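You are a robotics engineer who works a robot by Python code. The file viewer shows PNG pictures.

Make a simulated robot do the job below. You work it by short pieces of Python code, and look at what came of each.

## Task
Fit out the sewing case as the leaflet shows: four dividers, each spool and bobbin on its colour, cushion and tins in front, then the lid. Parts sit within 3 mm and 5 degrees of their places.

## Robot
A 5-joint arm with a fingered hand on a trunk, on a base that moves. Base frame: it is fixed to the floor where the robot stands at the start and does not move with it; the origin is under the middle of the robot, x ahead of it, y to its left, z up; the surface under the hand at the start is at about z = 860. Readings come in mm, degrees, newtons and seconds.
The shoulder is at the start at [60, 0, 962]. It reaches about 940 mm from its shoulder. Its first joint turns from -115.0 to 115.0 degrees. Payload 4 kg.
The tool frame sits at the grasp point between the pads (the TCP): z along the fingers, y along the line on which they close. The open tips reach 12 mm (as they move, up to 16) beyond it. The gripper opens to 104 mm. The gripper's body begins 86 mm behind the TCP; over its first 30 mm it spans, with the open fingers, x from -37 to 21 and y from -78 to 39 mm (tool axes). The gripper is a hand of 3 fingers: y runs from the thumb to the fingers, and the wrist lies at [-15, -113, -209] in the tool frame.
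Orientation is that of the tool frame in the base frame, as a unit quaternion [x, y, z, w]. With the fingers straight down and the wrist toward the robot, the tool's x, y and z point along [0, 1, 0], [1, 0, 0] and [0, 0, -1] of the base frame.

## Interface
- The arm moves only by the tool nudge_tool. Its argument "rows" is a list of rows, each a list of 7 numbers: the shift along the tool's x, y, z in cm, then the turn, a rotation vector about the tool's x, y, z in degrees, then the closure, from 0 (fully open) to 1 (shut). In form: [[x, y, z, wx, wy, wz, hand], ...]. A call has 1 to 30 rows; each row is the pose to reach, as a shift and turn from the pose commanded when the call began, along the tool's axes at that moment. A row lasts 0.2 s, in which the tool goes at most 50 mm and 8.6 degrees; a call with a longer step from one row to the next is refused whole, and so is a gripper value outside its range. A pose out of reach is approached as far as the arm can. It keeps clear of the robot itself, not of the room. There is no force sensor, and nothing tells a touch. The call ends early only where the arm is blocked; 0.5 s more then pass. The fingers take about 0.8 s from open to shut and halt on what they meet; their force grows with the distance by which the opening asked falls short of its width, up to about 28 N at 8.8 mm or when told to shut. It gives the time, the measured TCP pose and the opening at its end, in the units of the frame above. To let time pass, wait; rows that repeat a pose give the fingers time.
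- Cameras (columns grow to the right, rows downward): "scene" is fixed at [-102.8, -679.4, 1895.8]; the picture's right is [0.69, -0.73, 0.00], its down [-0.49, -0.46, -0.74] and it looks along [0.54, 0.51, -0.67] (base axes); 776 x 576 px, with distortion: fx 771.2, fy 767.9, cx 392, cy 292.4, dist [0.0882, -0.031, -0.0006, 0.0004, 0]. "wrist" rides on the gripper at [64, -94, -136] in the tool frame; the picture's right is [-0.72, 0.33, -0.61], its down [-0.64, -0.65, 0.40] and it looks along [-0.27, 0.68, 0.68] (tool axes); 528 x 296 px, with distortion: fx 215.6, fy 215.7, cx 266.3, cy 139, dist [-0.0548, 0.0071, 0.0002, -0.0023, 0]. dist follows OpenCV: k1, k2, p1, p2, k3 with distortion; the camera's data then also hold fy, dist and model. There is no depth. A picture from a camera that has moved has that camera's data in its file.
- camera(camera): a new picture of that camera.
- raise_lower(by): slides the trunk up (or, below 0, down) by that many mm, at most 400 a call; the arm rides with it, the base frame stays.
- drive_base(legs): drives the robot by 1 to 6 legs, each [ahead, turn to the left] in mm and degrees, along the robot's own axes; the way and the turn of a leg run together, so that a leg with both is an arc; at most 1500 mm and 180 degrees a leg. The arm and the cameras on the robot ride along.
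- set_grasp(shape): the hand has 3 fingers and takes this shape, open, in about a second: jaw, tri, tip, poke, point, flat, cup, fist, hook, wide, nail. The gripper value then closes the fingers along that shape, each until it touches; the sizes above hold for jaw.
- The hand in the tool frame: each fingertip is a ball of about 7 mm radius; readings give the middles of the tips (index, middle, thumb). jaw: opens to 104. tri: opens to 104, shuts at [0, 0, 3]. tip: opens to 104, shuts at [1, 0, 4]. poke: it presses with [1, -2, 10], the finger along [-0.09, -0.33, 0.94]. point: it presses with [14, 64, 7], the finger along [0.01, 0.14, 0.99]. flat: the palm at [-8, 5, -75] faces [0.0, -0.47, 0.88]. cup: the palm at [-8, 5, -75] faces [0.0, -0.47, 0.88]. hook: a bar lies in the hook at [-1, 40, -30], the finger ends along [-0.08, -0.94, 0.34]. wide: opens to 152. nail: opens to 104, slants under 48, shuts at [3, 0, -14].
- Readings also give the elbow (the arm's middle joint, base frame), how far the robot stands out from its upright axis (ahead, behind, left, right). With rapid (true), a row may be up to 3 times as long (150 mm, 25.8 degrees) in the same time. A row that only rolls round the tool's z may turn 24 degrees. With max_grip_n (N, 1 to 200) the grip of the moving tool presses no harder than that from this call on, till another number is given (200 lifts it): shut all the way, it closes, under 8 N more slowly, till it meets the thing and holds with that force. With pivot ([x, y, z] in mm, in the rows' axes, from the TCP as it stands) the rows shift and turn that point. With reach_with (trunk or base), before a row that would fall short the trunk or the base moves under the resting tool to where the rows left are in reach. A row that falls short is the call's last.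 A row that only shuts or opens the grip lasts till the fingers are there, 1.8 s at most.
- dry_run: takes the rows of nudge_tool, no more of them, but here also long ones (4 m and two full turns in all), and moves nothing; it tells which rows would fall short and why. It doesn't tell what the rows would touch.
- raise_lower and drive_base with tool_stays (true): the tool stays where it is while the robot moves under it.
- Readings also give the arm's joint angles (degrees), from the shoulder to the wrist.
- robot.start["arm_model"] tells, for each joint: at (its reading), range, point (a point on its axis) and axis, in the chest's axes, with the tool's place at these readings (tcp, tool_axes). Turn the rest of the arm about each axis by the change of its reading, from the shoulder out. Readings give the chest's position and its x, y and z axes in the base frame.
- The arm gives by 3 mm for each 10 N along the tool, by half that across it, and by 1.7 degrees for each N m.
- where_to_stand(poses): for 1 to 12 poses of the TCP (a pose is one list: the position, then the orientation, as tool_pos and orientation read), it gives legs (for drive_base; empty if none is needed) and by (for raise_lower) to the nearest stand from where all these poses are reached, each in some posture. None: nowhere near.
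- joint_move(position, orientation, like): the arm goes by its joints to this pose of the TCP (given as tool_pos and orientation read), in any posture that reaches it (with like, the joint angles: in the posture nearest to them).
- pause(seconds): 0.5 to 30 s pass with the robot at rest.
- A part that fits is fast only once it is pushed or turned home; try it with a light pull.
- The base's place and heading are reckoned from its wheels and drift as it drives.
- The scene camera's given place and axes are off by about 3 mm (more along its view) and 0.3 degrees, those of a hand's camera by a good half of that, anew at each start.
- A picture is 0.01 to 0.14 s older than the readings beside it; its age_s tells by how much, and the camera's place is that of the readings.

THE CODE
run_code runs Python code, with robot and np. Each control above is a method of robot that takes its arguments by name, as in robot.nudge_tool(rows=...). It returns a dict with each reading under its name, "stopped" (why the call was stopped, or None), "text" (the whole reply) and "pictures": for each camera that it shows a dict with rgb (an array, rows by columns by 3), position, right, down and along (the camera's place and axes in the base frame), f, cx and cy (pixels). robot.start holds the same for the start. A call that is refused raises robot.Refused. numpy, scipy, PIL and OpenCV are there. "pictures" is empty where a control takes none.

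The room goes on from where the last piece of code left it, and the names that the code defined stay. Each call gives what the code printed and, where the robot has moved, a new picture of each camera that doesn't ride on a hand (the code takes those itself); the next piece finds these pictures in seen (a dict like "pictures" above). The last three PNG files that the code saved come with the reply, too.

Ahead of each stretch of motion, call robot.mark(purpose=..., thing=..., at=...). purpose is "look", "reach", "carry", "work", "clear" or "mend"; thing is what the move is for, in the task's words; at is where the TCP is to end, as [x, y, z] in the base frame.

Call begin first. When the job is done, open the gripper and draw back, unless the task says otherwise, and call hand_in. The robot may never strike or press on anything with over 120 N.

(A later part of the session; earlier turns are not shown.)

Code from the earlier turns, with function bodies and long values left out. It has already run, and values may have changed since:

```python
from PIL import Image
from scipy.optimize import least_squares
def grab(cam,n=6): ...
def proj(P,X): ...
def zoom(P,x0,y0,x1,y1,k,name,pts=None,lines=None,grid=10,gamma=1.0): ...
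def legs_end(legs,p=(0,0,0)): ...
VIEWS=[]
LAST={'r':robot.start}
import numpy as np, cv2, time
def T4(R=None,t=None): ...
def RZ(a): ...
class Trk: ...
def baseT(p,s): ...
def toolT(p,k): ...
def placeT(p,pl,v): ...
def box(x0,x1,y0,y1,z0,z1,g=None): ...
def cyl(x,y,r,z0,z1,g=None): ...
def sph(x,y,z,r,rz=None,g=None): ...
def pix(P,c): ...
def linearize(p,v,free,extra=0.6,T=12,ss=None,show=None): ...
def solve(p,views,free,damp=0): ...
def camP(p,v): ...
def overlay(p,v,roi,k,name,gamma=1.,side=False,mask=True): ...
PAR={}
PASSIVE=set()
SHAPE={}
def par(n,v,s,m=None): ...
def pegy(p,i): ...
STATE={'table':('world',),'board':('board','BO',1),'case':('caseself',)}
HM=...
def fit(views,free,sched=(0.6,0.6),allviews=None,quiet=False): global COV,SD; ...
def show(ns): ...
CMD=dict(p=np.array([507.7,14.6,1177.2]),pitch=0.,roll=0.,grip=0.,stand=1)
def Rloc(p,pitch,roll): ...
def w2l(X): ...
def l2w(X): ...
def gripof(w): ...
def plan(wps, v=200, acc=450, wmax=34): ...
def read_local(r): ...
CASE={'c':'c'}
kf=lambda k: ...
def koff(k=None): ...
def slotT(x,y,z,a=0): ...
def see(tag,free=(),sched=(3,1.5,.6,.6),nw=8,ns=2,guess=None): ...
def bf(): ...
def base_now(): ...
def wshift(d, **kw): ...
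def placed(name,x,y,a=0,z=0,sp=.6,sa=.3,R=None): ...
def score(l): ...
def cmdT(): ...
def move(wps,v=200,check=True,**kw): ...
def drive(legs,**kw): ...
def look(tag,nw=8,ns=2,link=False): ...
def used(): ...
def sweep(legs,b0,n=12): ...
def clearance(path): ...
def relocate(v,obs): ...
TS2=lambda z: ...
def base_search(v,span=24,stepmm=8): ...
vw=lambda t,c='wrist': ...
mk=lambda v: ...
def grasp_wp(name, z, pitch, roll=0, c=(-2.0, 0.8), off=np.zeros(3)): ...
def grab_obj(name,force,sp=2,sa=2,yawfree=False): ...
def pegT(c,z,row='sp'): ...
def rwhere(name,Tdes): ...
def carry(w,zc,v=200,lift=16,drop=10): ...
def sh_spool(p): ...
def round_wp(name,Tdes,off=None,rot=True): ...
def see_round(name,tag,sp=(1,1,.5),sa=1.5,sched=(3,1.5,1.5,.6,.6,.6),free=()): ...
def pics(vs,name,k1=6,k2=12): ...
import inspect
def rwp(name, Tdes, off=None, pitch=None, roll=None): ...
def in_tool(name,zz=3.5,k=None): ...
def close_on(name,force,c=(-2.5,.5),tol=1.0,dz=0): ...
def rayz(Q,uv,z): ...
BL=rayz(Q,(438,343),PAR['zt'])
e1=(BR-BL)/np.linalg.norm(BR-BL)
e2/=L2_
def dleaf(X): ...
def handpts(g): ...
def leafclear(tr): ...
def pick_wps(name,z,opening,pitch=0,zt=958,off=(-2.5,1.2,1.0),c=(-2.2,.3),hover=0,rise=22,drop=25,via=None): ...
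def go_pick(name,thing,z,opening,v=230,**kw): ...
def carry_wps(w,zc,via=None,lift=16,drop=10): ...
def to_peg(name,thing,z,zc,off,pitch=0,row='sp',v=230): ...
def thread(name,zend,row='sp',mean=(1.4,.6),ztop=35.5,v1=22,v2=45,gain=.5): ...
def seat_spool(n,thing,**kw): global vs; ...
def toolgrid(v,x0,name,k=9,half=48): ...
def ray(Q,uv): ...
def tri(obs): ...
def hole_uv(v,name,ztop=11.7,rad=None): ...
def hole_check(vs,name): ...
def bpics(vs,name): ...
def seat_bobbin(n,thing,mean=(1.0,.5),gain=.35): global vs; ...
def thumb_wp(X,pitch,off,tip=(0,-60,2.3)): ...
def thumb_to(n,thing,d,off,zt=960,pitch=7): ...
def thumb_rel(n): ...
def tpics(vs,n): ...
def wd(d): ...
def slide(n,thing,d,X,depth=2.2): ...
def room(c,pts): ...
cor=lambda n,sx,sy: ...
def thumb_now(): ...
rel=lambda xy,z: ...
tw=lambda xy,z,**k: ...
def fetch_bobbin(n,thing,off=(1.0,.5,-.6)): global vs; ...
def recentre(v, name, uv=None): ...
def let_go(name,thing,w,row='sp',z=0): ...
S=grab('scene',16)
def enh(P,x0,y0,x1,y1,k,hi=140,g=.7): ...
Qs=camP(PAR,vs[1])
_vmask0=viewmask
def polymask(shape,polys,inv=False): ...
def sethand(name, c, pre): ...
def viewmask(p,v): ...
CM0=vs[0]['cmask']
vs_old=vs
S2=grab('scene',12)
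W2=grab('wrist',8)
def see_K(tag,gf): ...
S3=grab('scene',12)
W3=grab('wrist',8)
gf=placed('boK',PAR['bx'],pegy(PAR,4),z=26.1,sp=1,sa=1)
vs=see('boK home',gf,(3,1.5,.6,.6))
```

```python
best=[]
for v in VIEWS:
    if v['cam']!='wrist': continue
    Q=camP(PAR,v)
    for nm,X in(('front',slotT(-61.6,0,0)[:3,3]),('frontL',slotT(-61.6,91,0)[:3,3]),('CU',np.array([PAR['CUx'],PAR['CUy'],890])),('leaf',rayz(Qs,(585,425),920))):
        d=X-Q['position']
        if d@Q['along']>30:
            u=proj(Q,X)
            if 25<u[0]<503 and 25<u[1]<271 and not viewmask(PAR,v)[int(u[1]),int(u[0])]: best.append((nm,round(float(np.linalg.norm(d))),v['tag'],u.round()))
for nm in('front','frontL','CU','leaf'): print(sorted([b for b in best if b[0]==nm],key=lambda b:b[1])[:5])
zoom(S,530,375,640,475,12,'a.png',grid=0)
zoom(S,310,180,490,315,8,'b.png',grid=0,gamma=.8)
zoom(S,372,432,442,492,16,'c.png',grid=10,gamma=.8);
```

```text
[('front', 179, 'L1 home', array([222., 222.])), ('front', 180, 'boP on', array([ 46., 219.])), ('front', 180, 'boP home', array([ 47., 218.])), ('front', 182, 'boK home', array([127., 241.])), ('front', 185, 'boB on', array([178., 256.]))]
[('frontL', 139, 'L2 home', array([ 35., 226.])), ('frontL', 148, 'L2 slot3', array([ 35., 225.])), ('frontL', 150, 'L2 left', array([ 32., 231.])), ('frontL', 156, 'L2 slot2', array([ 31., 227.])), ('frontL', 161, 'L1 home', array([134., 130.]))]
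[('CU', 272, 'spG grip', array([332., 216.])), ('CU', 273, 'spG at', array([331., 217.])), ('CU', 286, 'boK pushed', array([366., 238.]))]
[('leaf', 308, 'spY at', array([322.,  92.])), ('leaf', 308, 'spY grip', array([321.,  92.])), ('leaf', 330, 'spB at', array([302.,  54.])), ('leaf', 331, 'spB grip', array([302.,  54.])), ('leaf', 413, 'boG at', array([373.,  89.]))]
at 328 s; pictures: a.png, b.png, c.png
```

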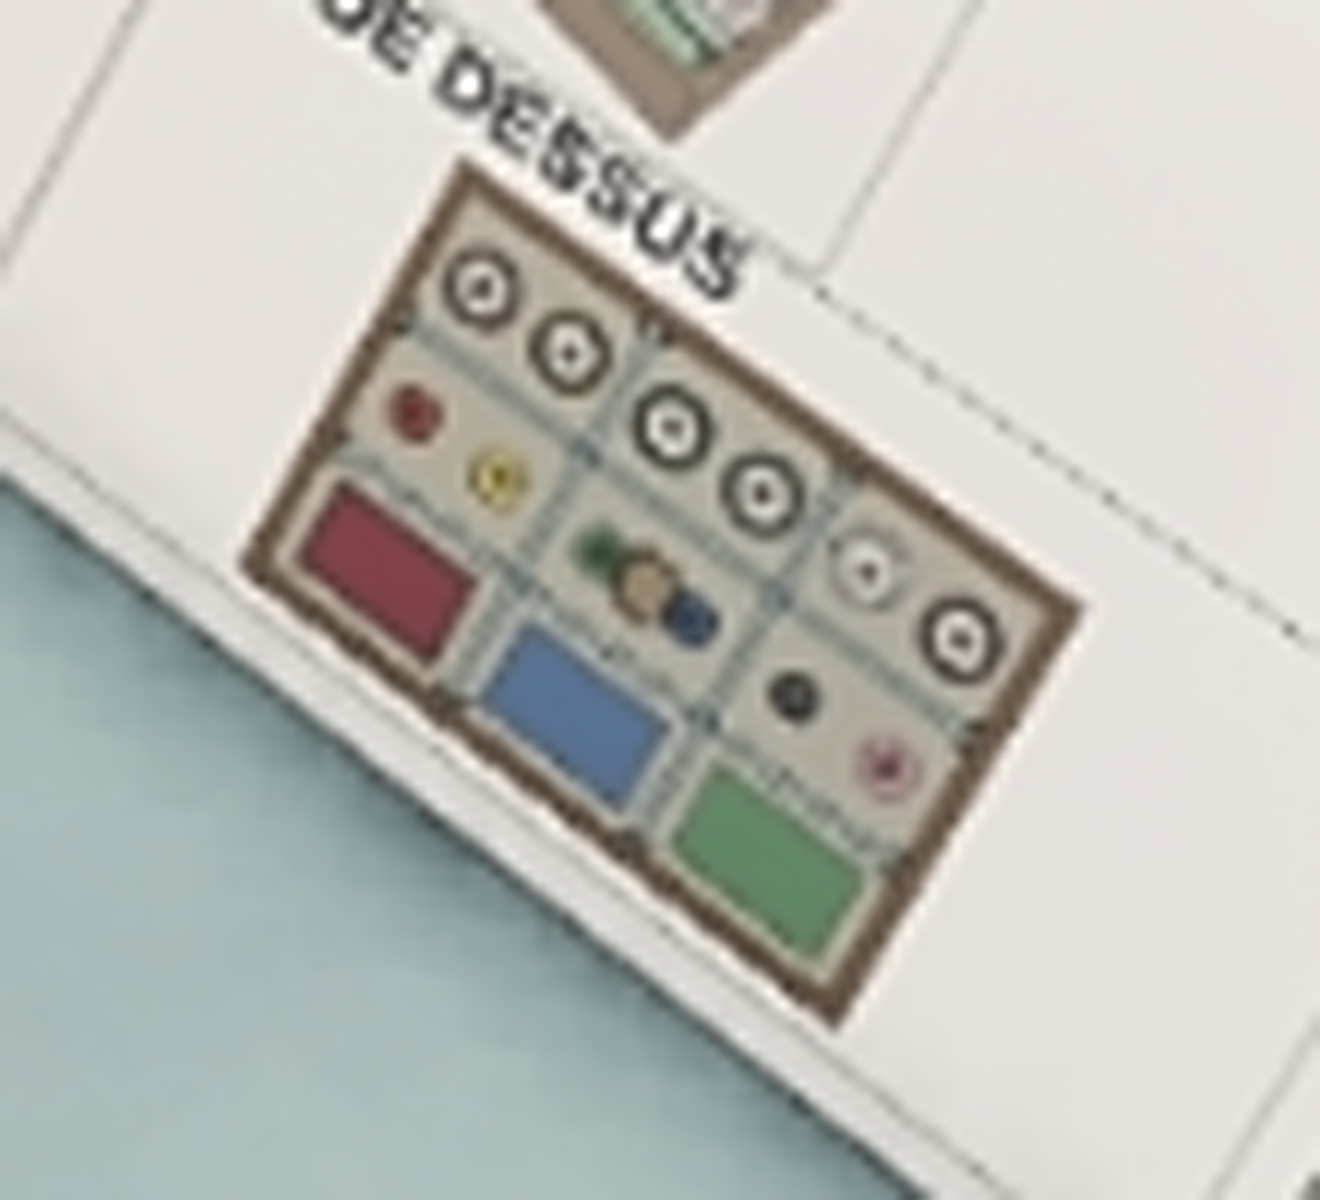

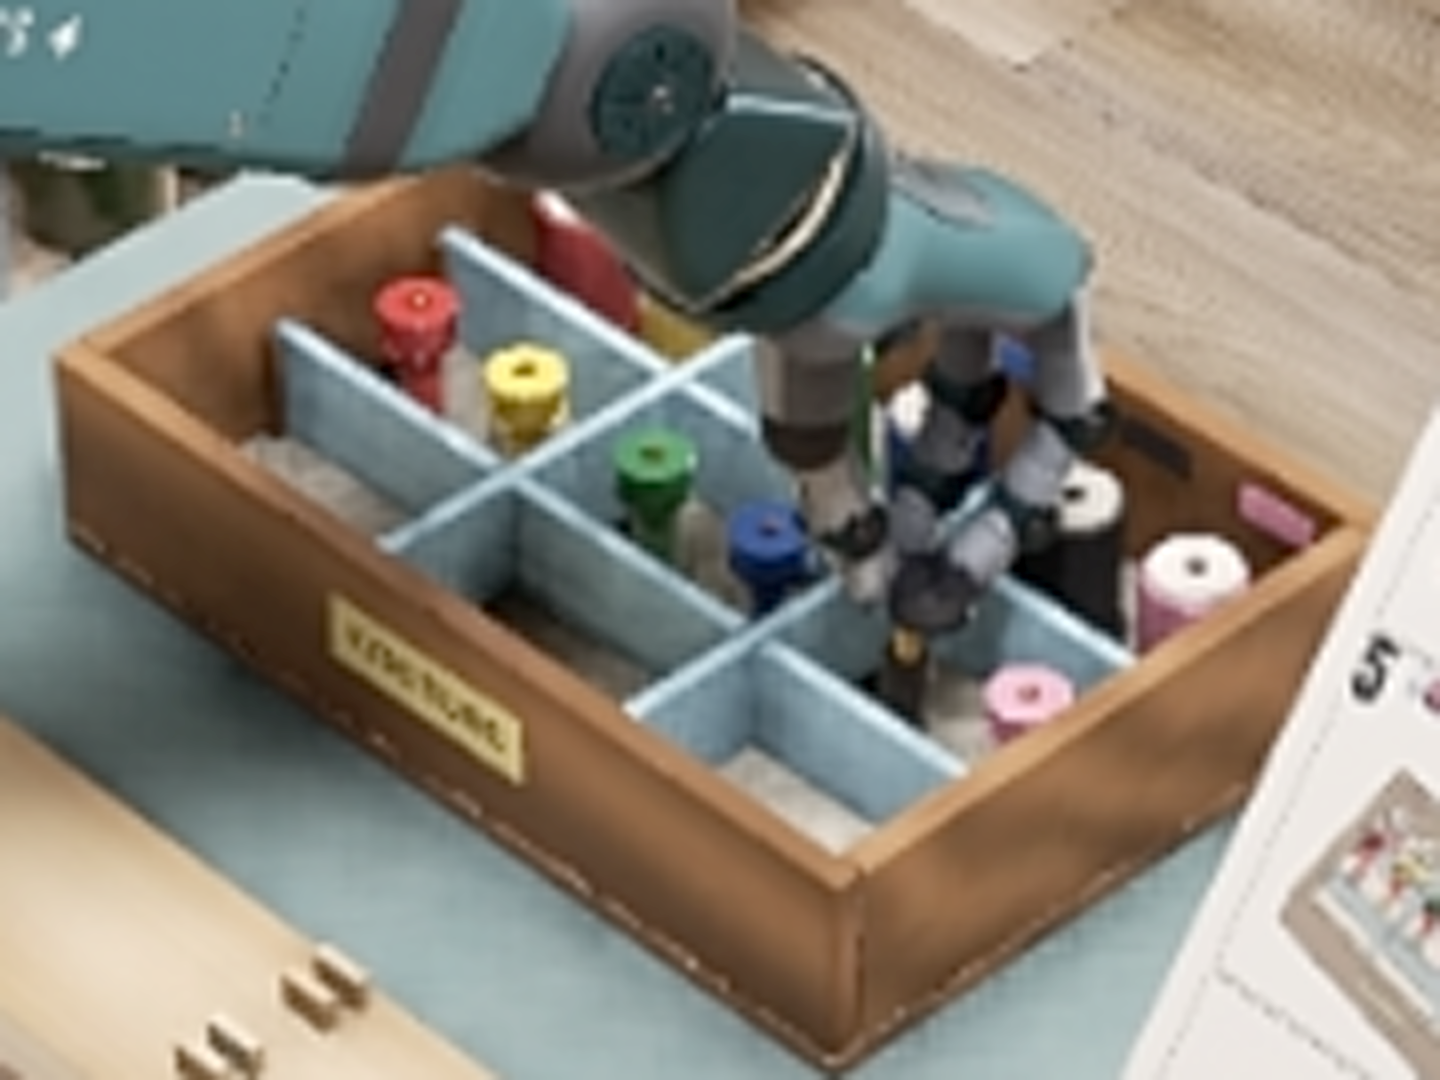

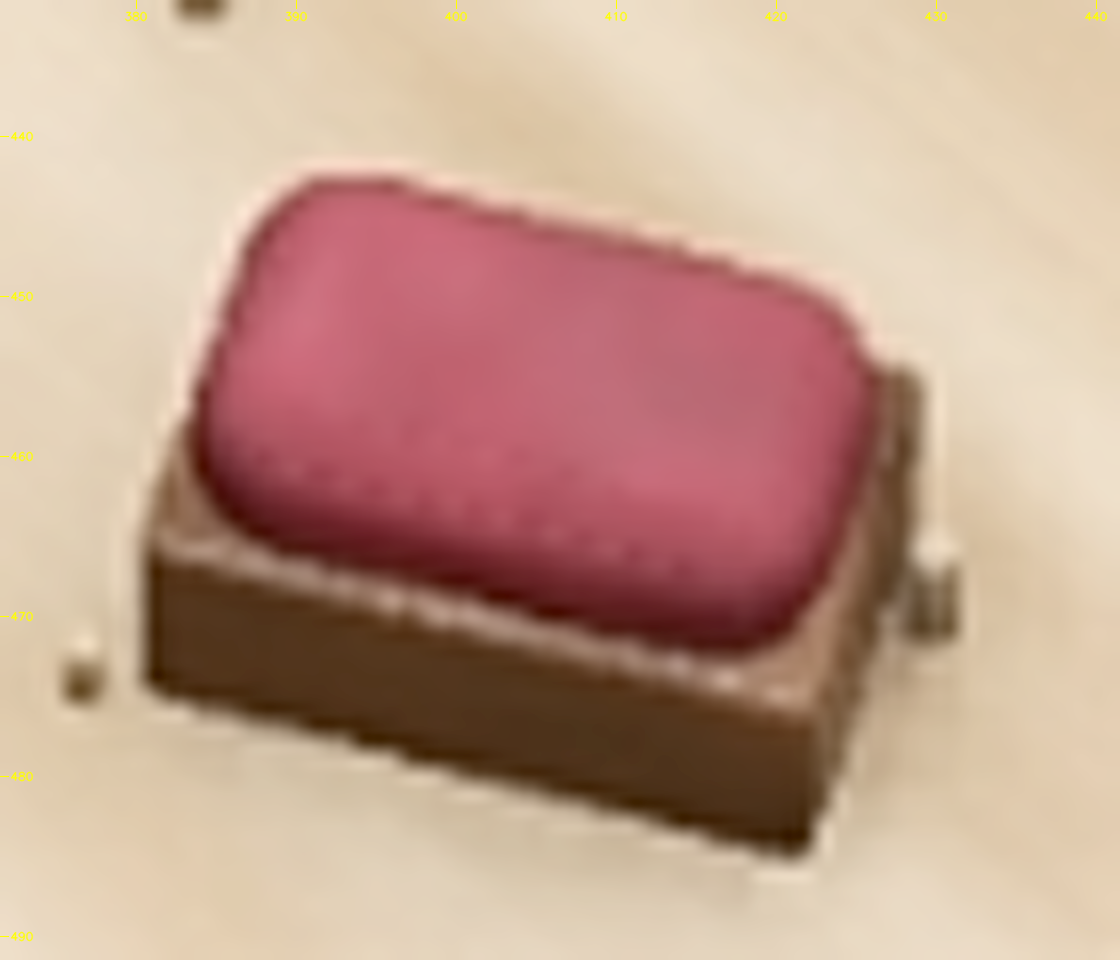

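```python
Sx=grab('scene',12); Qs=camP(PAR,vs[1])
# rectify through the leaflet's plane
def leafimg(P,Q,a0,a1,b0,b1,k):
    aa,bb=np.meshgrid(np.arange(a0,a1,1/k),np.arange(b1,b0,-1/k)); X=BL+aa[...,None]*e1+bb[...,None]*e2
    c=np.stack([(X-Q['position'])@Q[n] for n in('right','down','along')],-1); uv=pix(Q,c).astype(np.float32)
    return cv2.remap(P['f32'].astype(np.float32),uv[...,0],uv[...,1],cv2.INTER_CUBIC)
im=leafimg(Sx,Qs,245,375,5,105,8); Image.fromarray(np.clip(im,0,255).astype(np.uint8)).save('a.png')
v=vw('spB at'); im2=leafimg(v['P'],camP(PAR,v),245,375,5,105,8); Image.fromarray(np.clip(im2,0,255).astype(np.uint8)).save('b.png')
Image.fromarray(vw('boP on')['P']['rgb']).resize((1320,740),Image.BICUBIC).save('c.png')
```

```text
at 328 s; pictures: a.png, b.png, c.png
```

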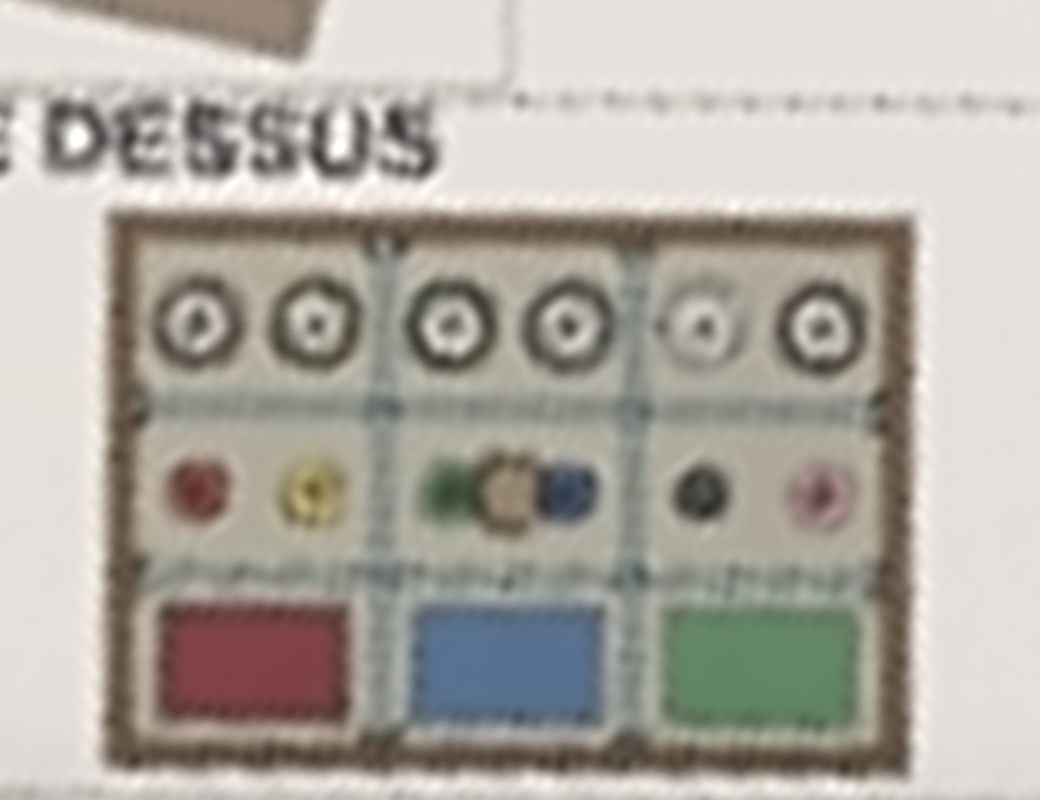

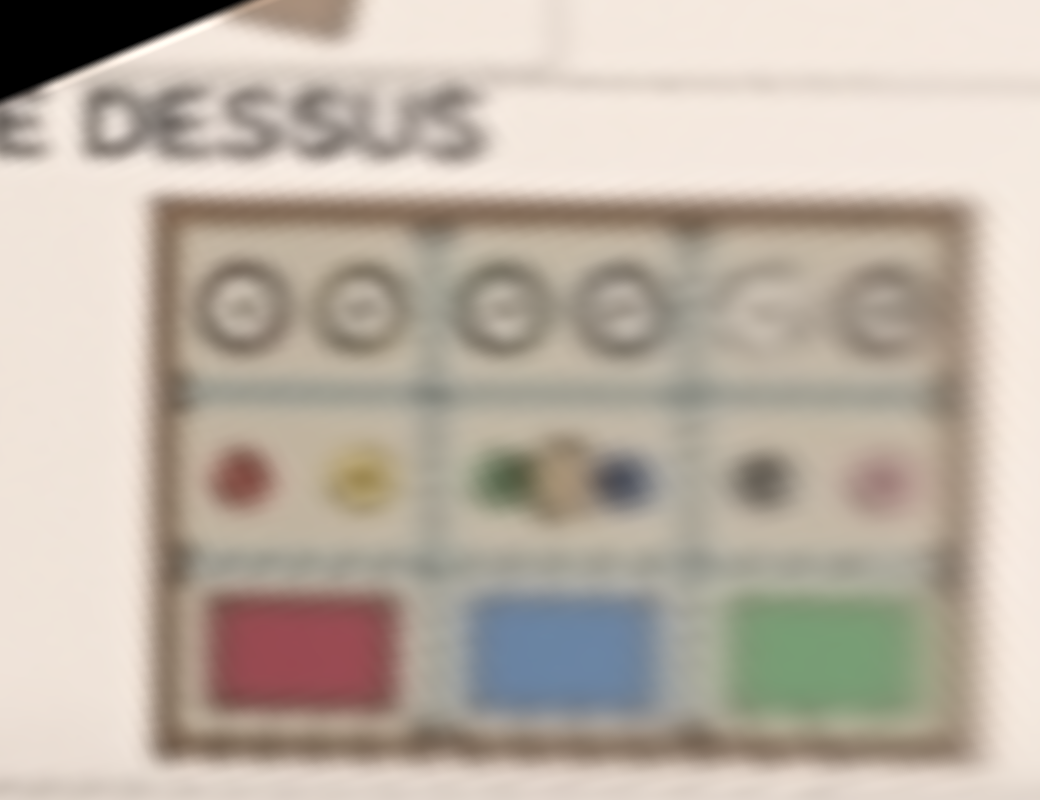

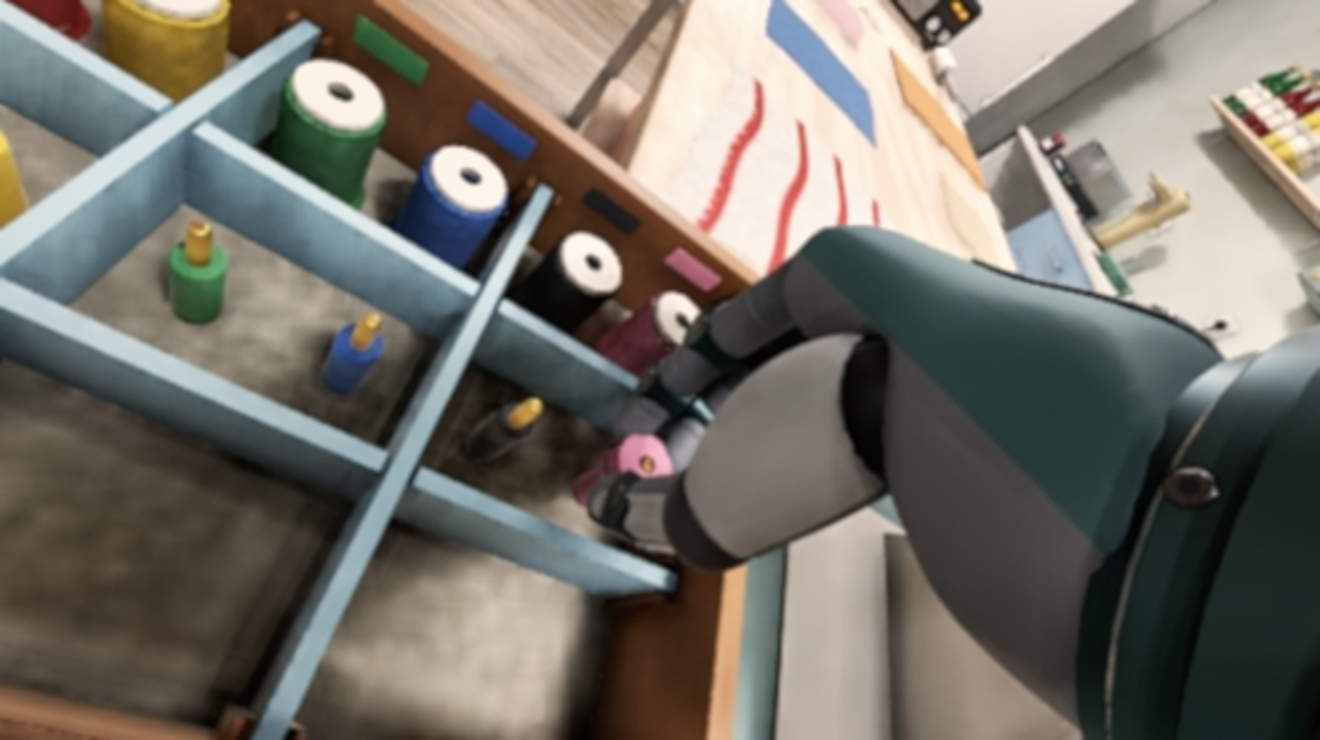

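```python
for s in range(0,14):
    try: T_=baseT(PAR,s); print(s,T_[:2,3].round(0),round(np.degrees(np.arctan2(T_[1,0],T_[0,0])),1))
    except Exception as e: print(s,e)
# floor mosaic from wrist views
xs,ys=np.arange(-700,500,4.),np.arange(-1300,700,4.); XX,YY=np.meshgrid(xs[::-1],ys[::-1],indexing='ij'); G=np.stack([XX,YY,np.zeros_like(XX)],-1)
acc=np.zeros(G.shape); cnt=np.zeros(G.shape[:2])
for v in VIEWS:
    if v['cam']!='wrist': continue
    Q=camP(PAR,v); c=np.stack([(G-Q['position'])@Q[n] for n in('right','down','along')],-1); ok=(c[...,2]>50)&(np.abs(c[...,0])<1.35*c[...,2])&(np.abs(c[...,1])<.8*c[...,2])
    c[~ok]=[0,0,1]; uv=pix(Q,c).astype(np.float32); ok&=(uv[...,0]>1)&(uv[...,0]<526)&(uv[...,1]>1)&(uv[...,1]<294)
    ok&=~(cv2.remap(viewmask(PAR,v).astype(np.uint8),uv[...,0],uv[...,1],cv2.INTER_NEAREST)>0)
    t=(Q['position'][2]-862)/Q['position'][2]; hx=Q['position'][0]+t*(XX-Q['position'][0]); hy=Q['position'][1]+t*(YY-Q['position'][1]); ok&=~((hx>330+.055*hy)&(hy<440))&(XX<342+.055*YY)
    acc[ok]+=cv2.remap(v['P']['rgb'],uv[...,0],uv[...,1],cv2.INTER_LINEAR)[ok]; cnt+=ok
Image.fromarray((acc/np.maximum(cnt,1)[...,None]).astype(np.uint8)).resize((1500,900)).save('a.png')
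```

```text
0 [0. 0.] 0.0
1 [ 44. 412.] -0.2
2 [ 30. 207.] 0.8
3 [ 33. 315.] -1.6
4 [ 33. 317.] -14.1
5 [ 32. 314.] -43.5
6 [-26. -63.] -93.1
7 [885. 766.] 175.3
8 [937. 762.] 175.3
9 [  1. -63.] -91.8
10 [912. 769.] 174.5
11 [886. 773.] 174.5
12 [  5. 234.] -5.7
13 [ 31. 230.] -5.6
at 328 s; pictures: a.png
```

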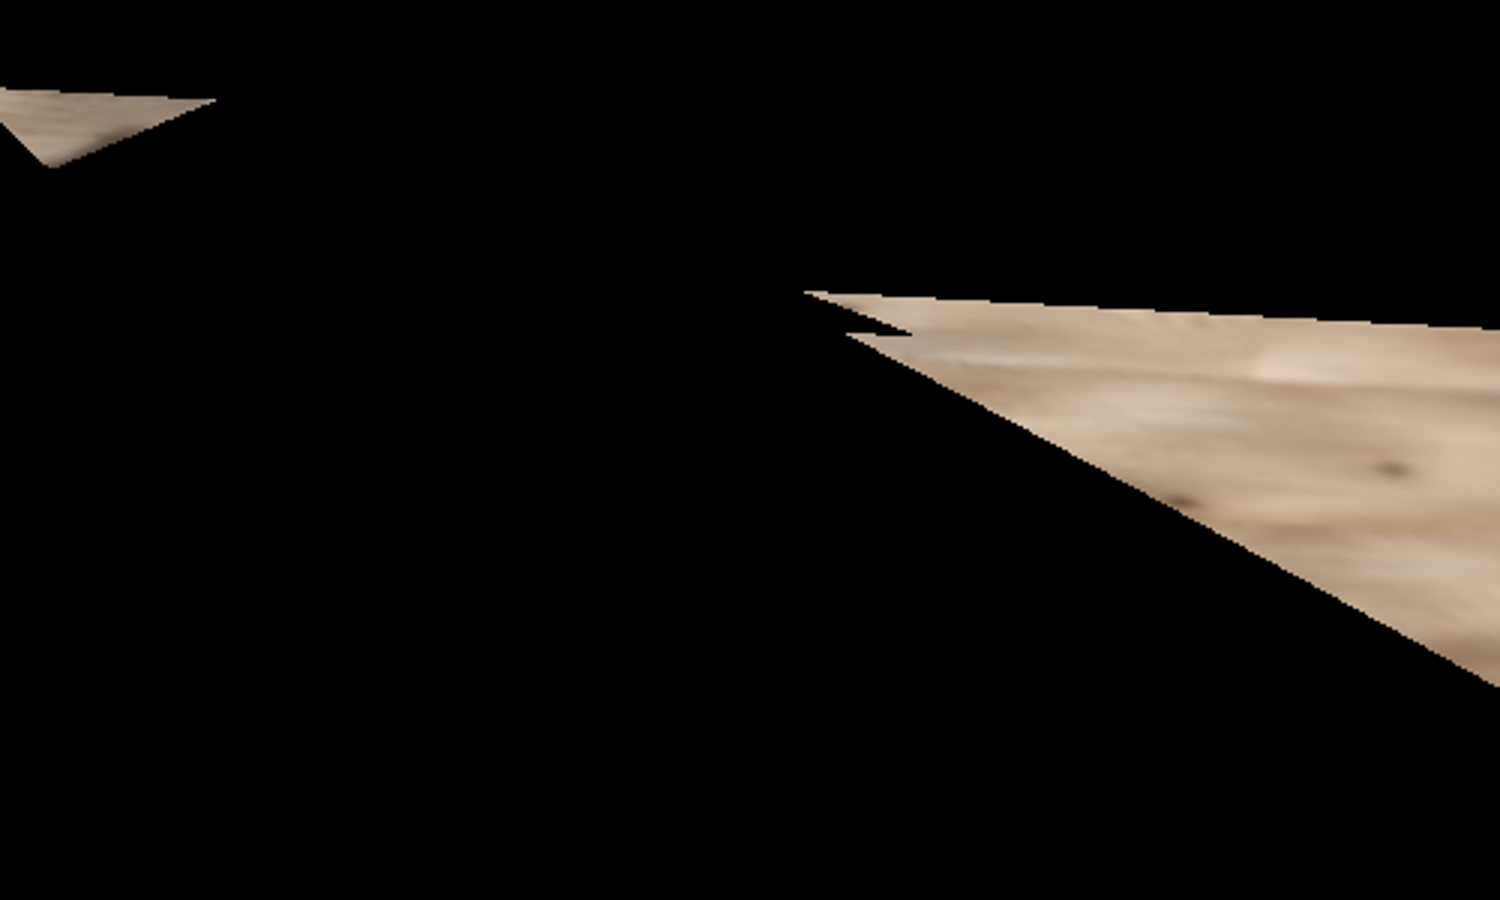

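```python
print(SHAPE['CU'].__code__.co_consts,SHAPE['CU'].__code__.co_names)
t_=Trk(PAR); SHAPE['CU'](t_); print(t_.u); t_=Trk(PAR); SHAPE['TB'](t_); print({n:round(float(PAR[n]),2) for n in t_.u})
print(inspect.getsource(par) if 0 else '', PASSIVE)
v=vs[1]; v['P']=Sx
overlay(PAR,v,(372,432,442,492),11,'a.png',gamma=.8,side=True)
for t in('spB at','spY at','boG at','spK at'):
    u=proj(camP(PAR,vw(t)),np.array([PAR['CUx'],PAR['CUy'],890])); print(t,u)
Image.fromarray(np.concatenate([vw('spY at')['P']['rgb'],vw('spB at')['P']['rgb']],0)).resize((1056,1184),Image.BICUBIC).save('b.png')
```

```text
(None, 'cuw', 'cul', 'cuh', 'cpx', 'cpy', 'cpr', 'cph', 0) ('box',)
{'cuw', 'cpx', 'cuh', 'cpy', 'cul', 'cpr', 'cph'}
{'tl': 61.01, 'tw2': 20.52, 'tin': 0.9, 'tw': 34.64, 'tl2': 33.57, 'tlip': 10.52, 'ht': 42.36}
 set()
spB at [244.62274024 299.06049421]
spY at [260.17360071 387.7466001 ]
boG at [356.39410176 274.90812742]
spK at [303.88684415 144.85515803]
at 328 s; pictures: a.png, b.png
```

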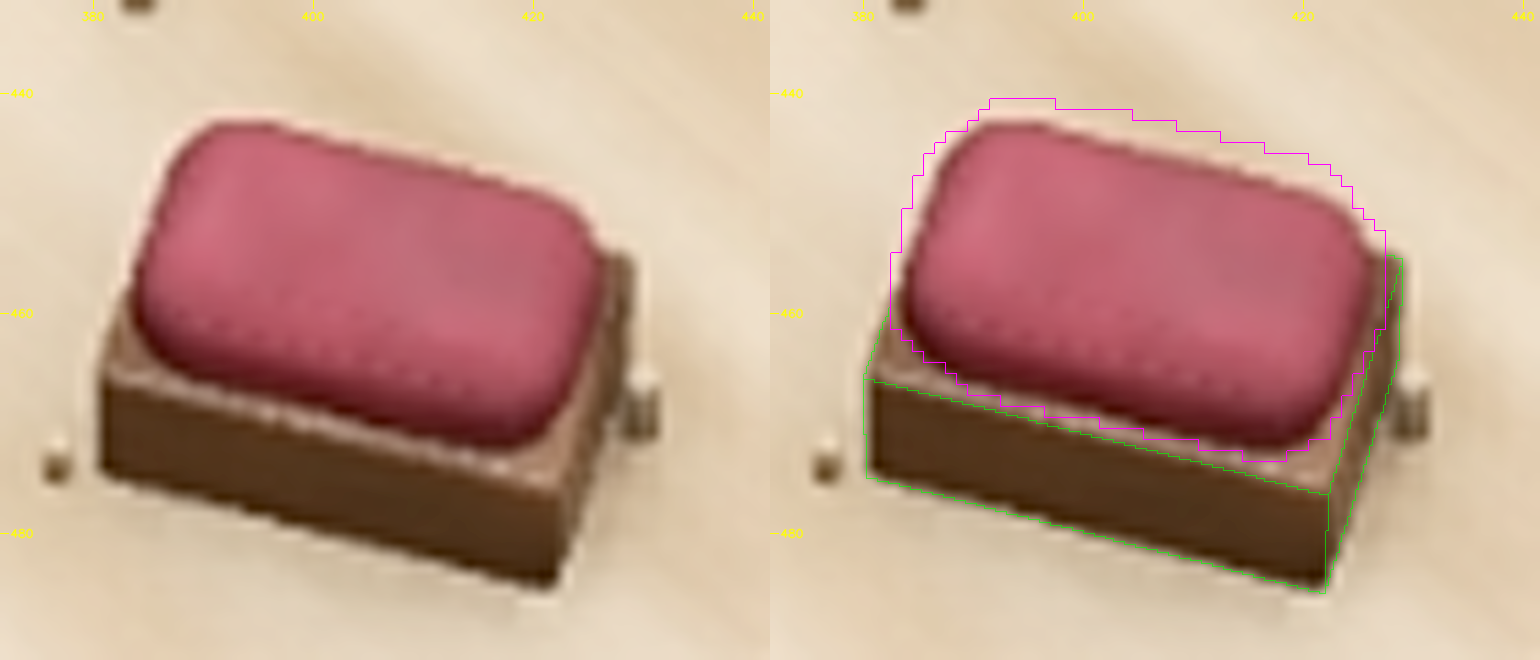

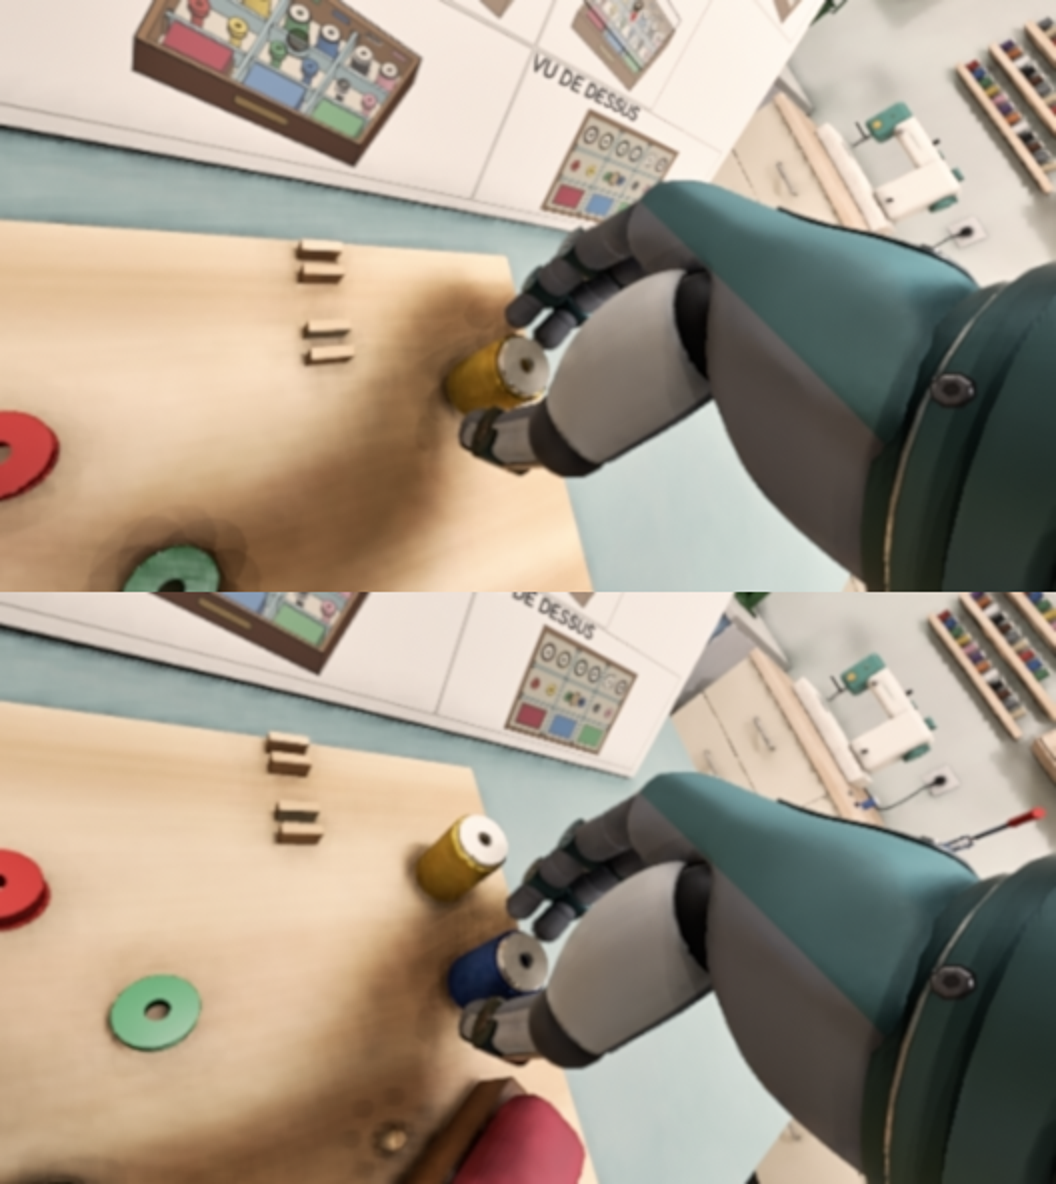

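```python
print({n:round(float(PAR[n]),2) for n in('cuw','cul','cuh','cpx','cpy','cpr','cph','CUx','CUy','CUa')})
def padpts(a,b,H,r,z0):
    P_=[]
    for ph in np.radians(np.arange(-90,91,10)):
        for th in np.radians(np.arange(0,360,10)):
            d=np.array([np.cos(th)*np.cos(ph),np.sin(th)*np.cos(ph),np.sin(ph)])
            p=np.array([np.sign(d[0]+1e-9)*(a-r),np.sign(d[1]+1e-9)*(b-r),H-r if ph>=0 else z0+r])+r*d
            if p[2]>=23.7: P_.append(p)
            elif ph>-1.5: P_.append(np.r_[p[:2]*1,23.7] if p[2]>22.5 else [0,0,24])
    return np.array(P_,float)
Tc=placeT(PAR,STATE['CU'],v); Qs=camP(PAR,v)
red=Sx['f32'][...,0]/(Sx['f32'][...,1]+8); big=cv2.resize(red[432:492,372:442],None,fx=8,fy=8,interpolation=cv2.INTER_CUBIC)
cs=cv2.findContours((big>1.58).astype(np.uint8),cv2.RETR_EXTERNAL,cv2.CHAIN_APPROX_NONE)[0]; c=max(cs,key=len)[::12,0]; sil=(c+.5)/8-.5+[372,432]
def res(x):
    X=padpts(*x)@Tc[:3,:3].T+Tc[:3,3]; uv=pix(Qs,np.stack([(X-Qs['position'])@Qs[n] for n in('right','down','along')],-1)); h=cv2.convexHull(uv.astype(np.float32))
    return np.array([cv2.pointPolygonTest(h,(float(p[0]),float(p[1])),True) for p in sil])
o=least_squares(res,[17.5,30.5,40,8,18],diff_step=.01,loss='soft_l1',f_scale=.3); print(o.x.round(1),np.abs(o.fun).mean())
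zoom(Sx,372,432,442,492,12,'a.png',pts=sil);
PL={'CU':(-60.7,90.8),'TB':(-60.7,0),'TG':(-60.7,-90.8)}
foot=lambda y:365.6+(y-419)*.055
for n in PL:
    for X,a,cl in(((PAR[n+'x'],PAR[n+'y']),PAR[n+'a'],375),(slotT(*PL[n],0)[:2,3],PAR[CASE['c']+'a'],358)):
        y=0
        for i in range(20): x=foot(y)-cl; y=X[1]-(X[0]-x)*np.tan(np.radians(a))
        print(n,'shoulder',np.round([x,y]),'dist %.0f'%np.hypot(X[0]-x,X[1]-y))
```

```text
{'cuw': 20.54, 'cul': 33.72, 'cuh': 23.75, 'cpx': 12.0, 'cpy': 24.0, 'cpr': 9.0, 'cph': 36.0, 'CUx': 428.98, 'CUy': -205.44, 'CUa': 26.15}
[17.7 31.8 45.5 11.7 15. ] 0.19353167594469114
CU shoulder [ -57. -444.] dist 541
CU shoulder [  1. 300.] dist 759
TB shoulder [-27. 100.] dist 574
TB shoulder [ -4. 209.] dist 758
TG shoulder [-36. -60.] dist 478
TG shoulder [ -9. 119.] dist 758
at 328 s; pictures: a.png
```

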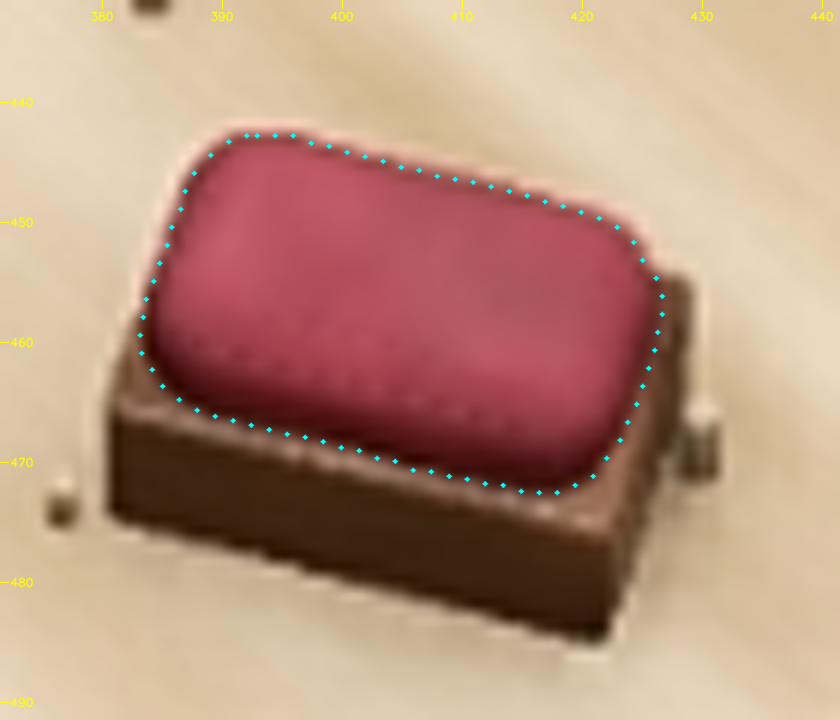

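```python
b0=base_now(); hd=86.85
tgt=np.array([-60.,-445.5])-60*np.array([np.cos(np.radians(hd)),np.sin(np.radians(hd))])
o=least_squares(lambda x:legs_end([[x[0],hd-b0[2]],[x[1],0]],b0)[:2]-tgt,[-80,-650]); legs=[[round(o.x[0],1),round(hd-b0[2],1)],[round(o.x[1],1),0]]
sw=sweep(legs,b0); print(legs,clearance(sw).round(0))
Bn=T4(RZ(hd),[tgt[0],tgt[1],0]); pl=(np.linalg.inv(Bn)@[PAR['CUx'],PAR['CUy'],975,1])[:3]; print(pl)
p0=CMD['p'].copy()
W_=[dict(p=p0+[0,0,14],v=80,blend=5),dict(p=np.r_[p0[:2],962],blend=18),dict(p=w2l([590,10,975]),grip=gripof(45),blend=200),dict(p=pl,pitch=1,grip=gripof(56))]
tr=plan(W_,240); print('leaflet',leafclear(tr),len(tr))
m=1e9
for b in sw:
    T_=T4(RZ(b[2]),[b[0],b[1],0])@T4(Rloc(pl,1,0),pl); H=handpts(gripof(56)); m=min(m,(dleaf(H[:,:3]@T_[:3,:3].T+T_[:3,3])-H[:,3]).min())
print('leaflet during drive',m)
assert m>40 and leafclear(tr)>40
robot.mark(purpose='reach',thing='cushion',at=[429,-205,906])
move(W_,v=240)
r=drive(legs)
vs=look('CU hover',8,4); Image.fromarray(vs[0]['P']['rgb']).resize((1056,592),Image.BICUBIC).save('b.png')
k=vs[0]['k']; print(r['robot x, y, heading'],koff()); overlay(PAR,vs[0],(0,0,400,296),3,'a.png',gamma=.8);
```

```text
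[[np.float64(-83.5), np.float64(92.4)], [np.float64(-687.9), 0]] [331. 339. 346. 353. 359. 364. 369. 373. 375. 377. 377. 378. 378. 378. 378. 378. 378. 378. 378. 378. 378. 378.]
[ 326.57028118 -475.05249251  975.        ]
leaflet 83.83570307241051 19
leaflet during drive 155.71730433645877
t 332.0  read-cmd [-0.8 -3.5  1.2] [ 0.06 -0.01 -0.14] fk-cmd [-0.3 -1.4  0.7] w 54.8 chz 1069.3 qc [ 62.28  16.69 113.72  11.59  -0.  ] dq [ 0.12  0.11 -0.32  0.31  0.1 ]
stand 14 odometry [ -92.11 -498.22   83.57] asked [ -63.6  -505.44   86.83]
sync: shift [-1.38 -1.56  0.63] off-plane [-0.02  0.05 -0.04] err 0.40
t 339.7  read-cmd [0.6 0.5 0. ] [-0.06  0.04 -0.11] fk-cmd [ 0.8  0.4 -1. ] w 54.8 chz 1068.8 qc [6.2380e+01 1.6690e+01 1.1348e+02 1.1860e+01 8.0000e-02] dq [ 0.02  0.11  0.02 -0.06 -0.08]
[-74.3, -515.3, 84.6] [0. 0. 0. 0. 0. 0.]
at 340 s; pictures: scene, b.png, a.png
```

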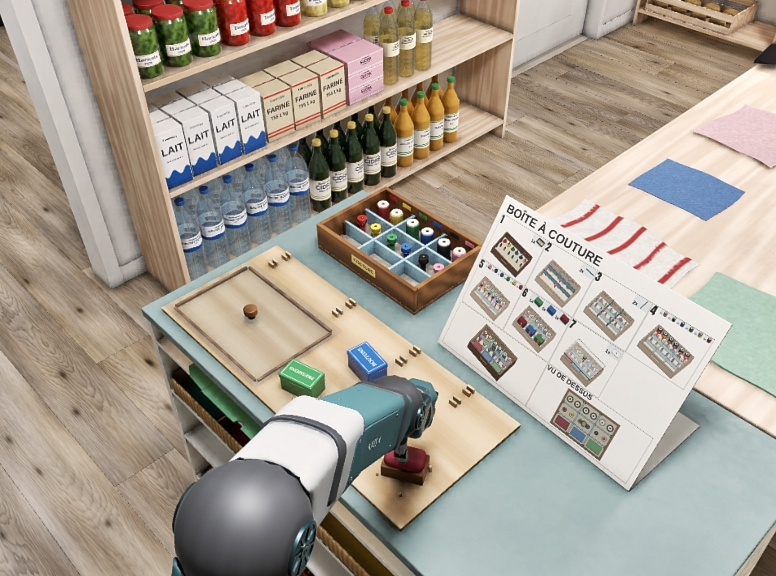

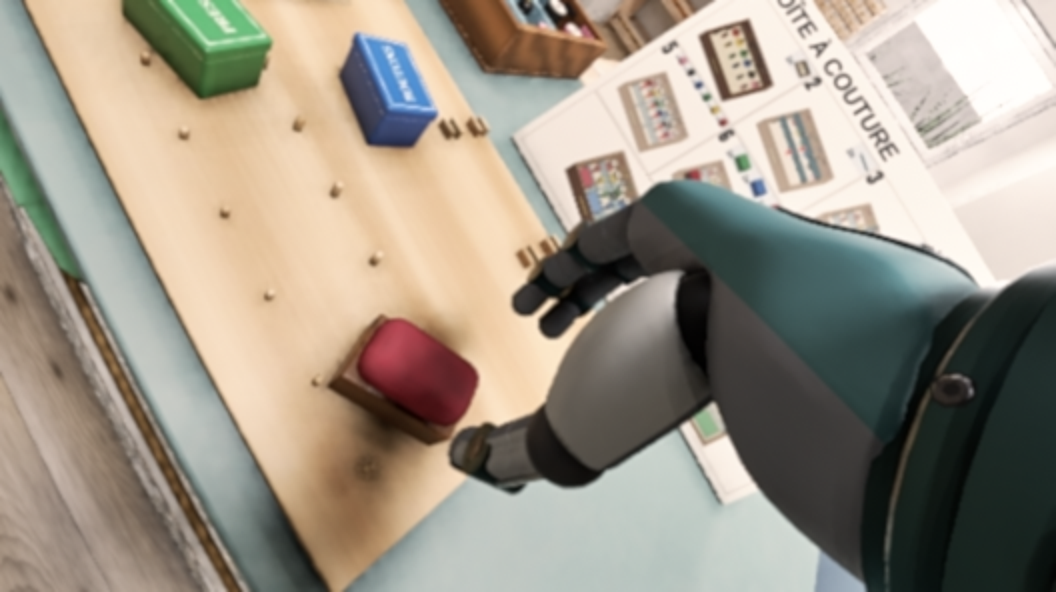

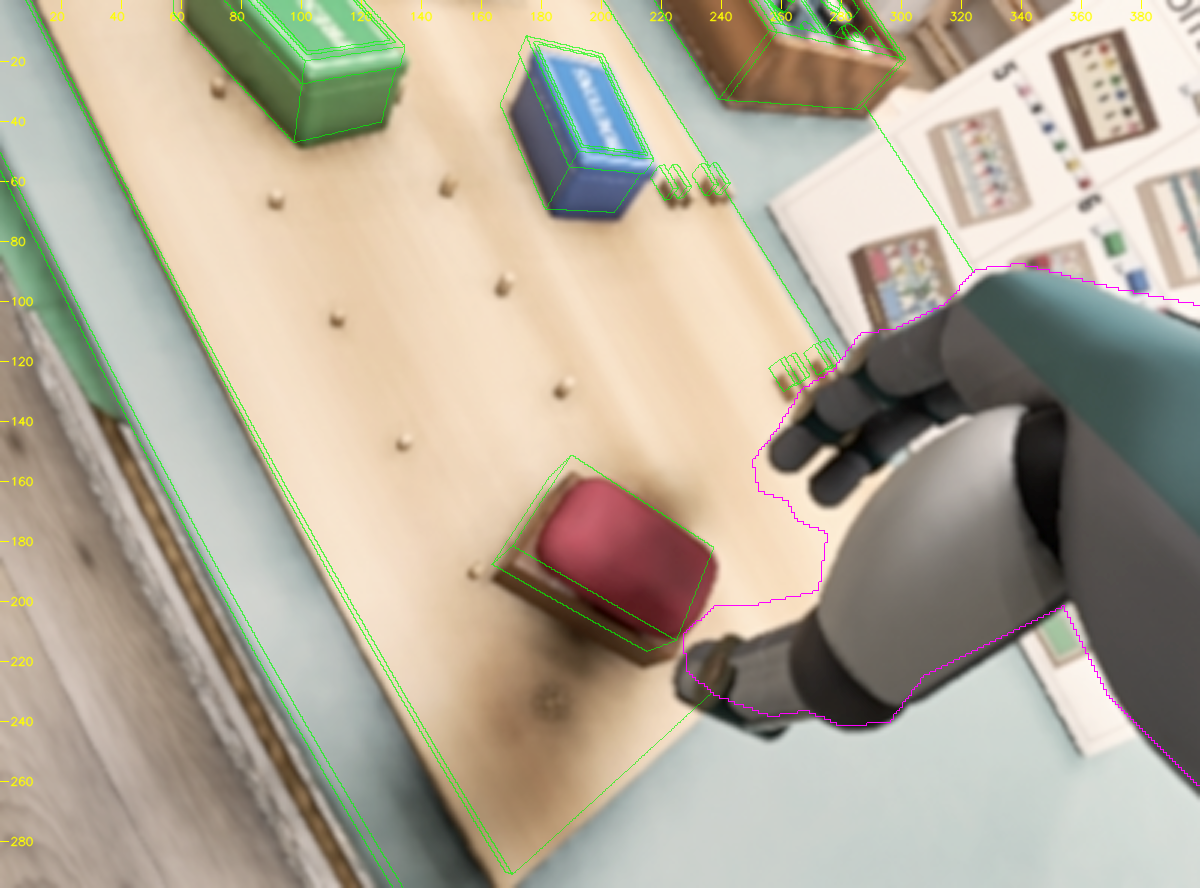

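```python
PXm=np.array([[0,0,1],[1,0,0],[0,1,0.]]); PYm=np.array([[0,1,0],[0,0,1],[1,0,0.]])
def build(p,name,pl,v):
    T=placeT(p,pl,v); pr=SHAPE[name](p)
    M=np.array([(a[4] if len(a)>4 else np.eye(3))*a[1][None,:] for a in pr]); Cn=np.array([a[2] for a in pr])
    return pr,np.concatenate([T[None,:3,:3]@M,(Cn@T[:3,:3].T+T[:3,3])[:,:,None]],2)
for n,m,s in(('pa',18.3,1.5),('pb',31.7,1.5),('pH',43,3),('pr',9.5,3)): par('cq'+n,m,s)
def cushion(p):
    w,l,h=p['cuw'],p['cul'],p['cuh']; a,b,H,r=[p['cq'+n] for n in('pa','pb','pH','pr')]; g='pad'; o=[box(-w,w,-l,l,0,h)]
    for sx in(-1,1):
        o.append(('cyl',np.array([r,r,b-r]),np.array([sx*(a-r),0,H-r]),g,PYm)); o.append(('cyl',np.array([r,r,a-r]),np.array([0,sx*(b-r),H-r]),g,PXm))
        for sy in(-1,1): o+=[sph(sx*(a-r),sy*(b-r),H-r,r,g=g),cyl(sx*(a-r),sy*(b-r),r,h-1,H-r,g)]
    return o+[box(-a,a,r-b,b-r,h-1,H-r,g),box(r-a,a-r,-b,b,h-1,H-r,g),box(r-a,a-r,r-b,b-r,h-1,H,g)]
SHAPE['CU']=cushion
HM[55]=[[(528,128),(488,140),(470,122),(400,102),(370,96),(340,88),(325,90),(315,101),(297,109),(286,112),(277,122),(267,131),(261,141),(255,148),(256,157),(266,160),(268,168),(278,171),(273,186),(271,201),(252,210),(240,210),(228,214),(223,225),(228,236),(245,242),(259,248),(266,243),(285,245),(299,239),(310,224),(354,201),(370,232),(400,262),(428,285),(434,296),(528,296)]]
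P3=lambda x,y,z=0:np.array([x,y,PAR['zb']+z])
cc=lambda n,sx,sy,z,w=20.5,l=33.6:(placeT(PAR,STATE[n],vs[0])@[sx*w,sy*l,z,1])[:3]
relocate(vs[0],[(cc('CU',-1,1,0),(164.5,192)),(cc('CU',-1,-1,0),(215.5,221.5)),(cc('TG',-1,-1,0,19.6,32.7),(99.5,49)),(cc('TB',-1,-1,0,19.6,32.7),(184,72)),(P3(464,-78.5,11.7),(168.5,92))])
k=vs[0]['k']
for i in range(6): par('k%d_%d'%(k,i),0,.7 if i<3 else .1)
vs2=[vs[0]]
fit(vs2,kf(k)|bf(),(3,3,1.5,1.5),quiet=True)
sv=vw('boK home','scene'); sv['cmask']=_vmask0(PAR,sv).copy(); sv['cmask'][430:495,370:428]=False; sv['wt']=1
fr=kf(k)|bf()|{'CUx','CUy','CUa','cqpa','cqpb','cqpH','cqpr','cuh'}
fit([vs[0],sv],fr,(1.5,.6,.6,.6),quiet=True); show(sorted(fr)); print(score(vs[0]['lin']))
overlay(PAR,vs[0],(150,135,260,235),7,'a.png',gamma=.7,side=True); overlay(PAR,sv,(372,432,442,492),11,'b.png',gamma=.8,side=True); overlay(PAR,vs[0],(0,0,400,296),3,'c.png',gamma=.8);
```

```text
['B14a', 'B14x', 'B14y'] [  84.11  -87.13 -498.51] [-0.3 -0.   0.1 -0.3 -0.3  1.2 -1.1  0.4  1.3 -1.2  0.7  0.6 -0. ]
B14a 84.59(0.10), B14x -83.07(0.86), B14y -502.94(1.14), CUa 26.20(0.18), CUx 428.82(0.10), CUy -205.82(0.11), cqpH 46.11(0.39), cqpa 17.78(0.18), cqpb 31.56(0.17), cqpr 10.79(0.39), cuh 24.69(0.28), k137_0 -0.03(0.70), k137_1 -0.07(0.70), k137_2 1.16(0.18), k137_3 0.05(0.04), k137_4 0.10(0.05), k137_5 0.03(0.10)
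3.1775917337328026
at 340 s; pictures: a.png, b.png, c.png
```

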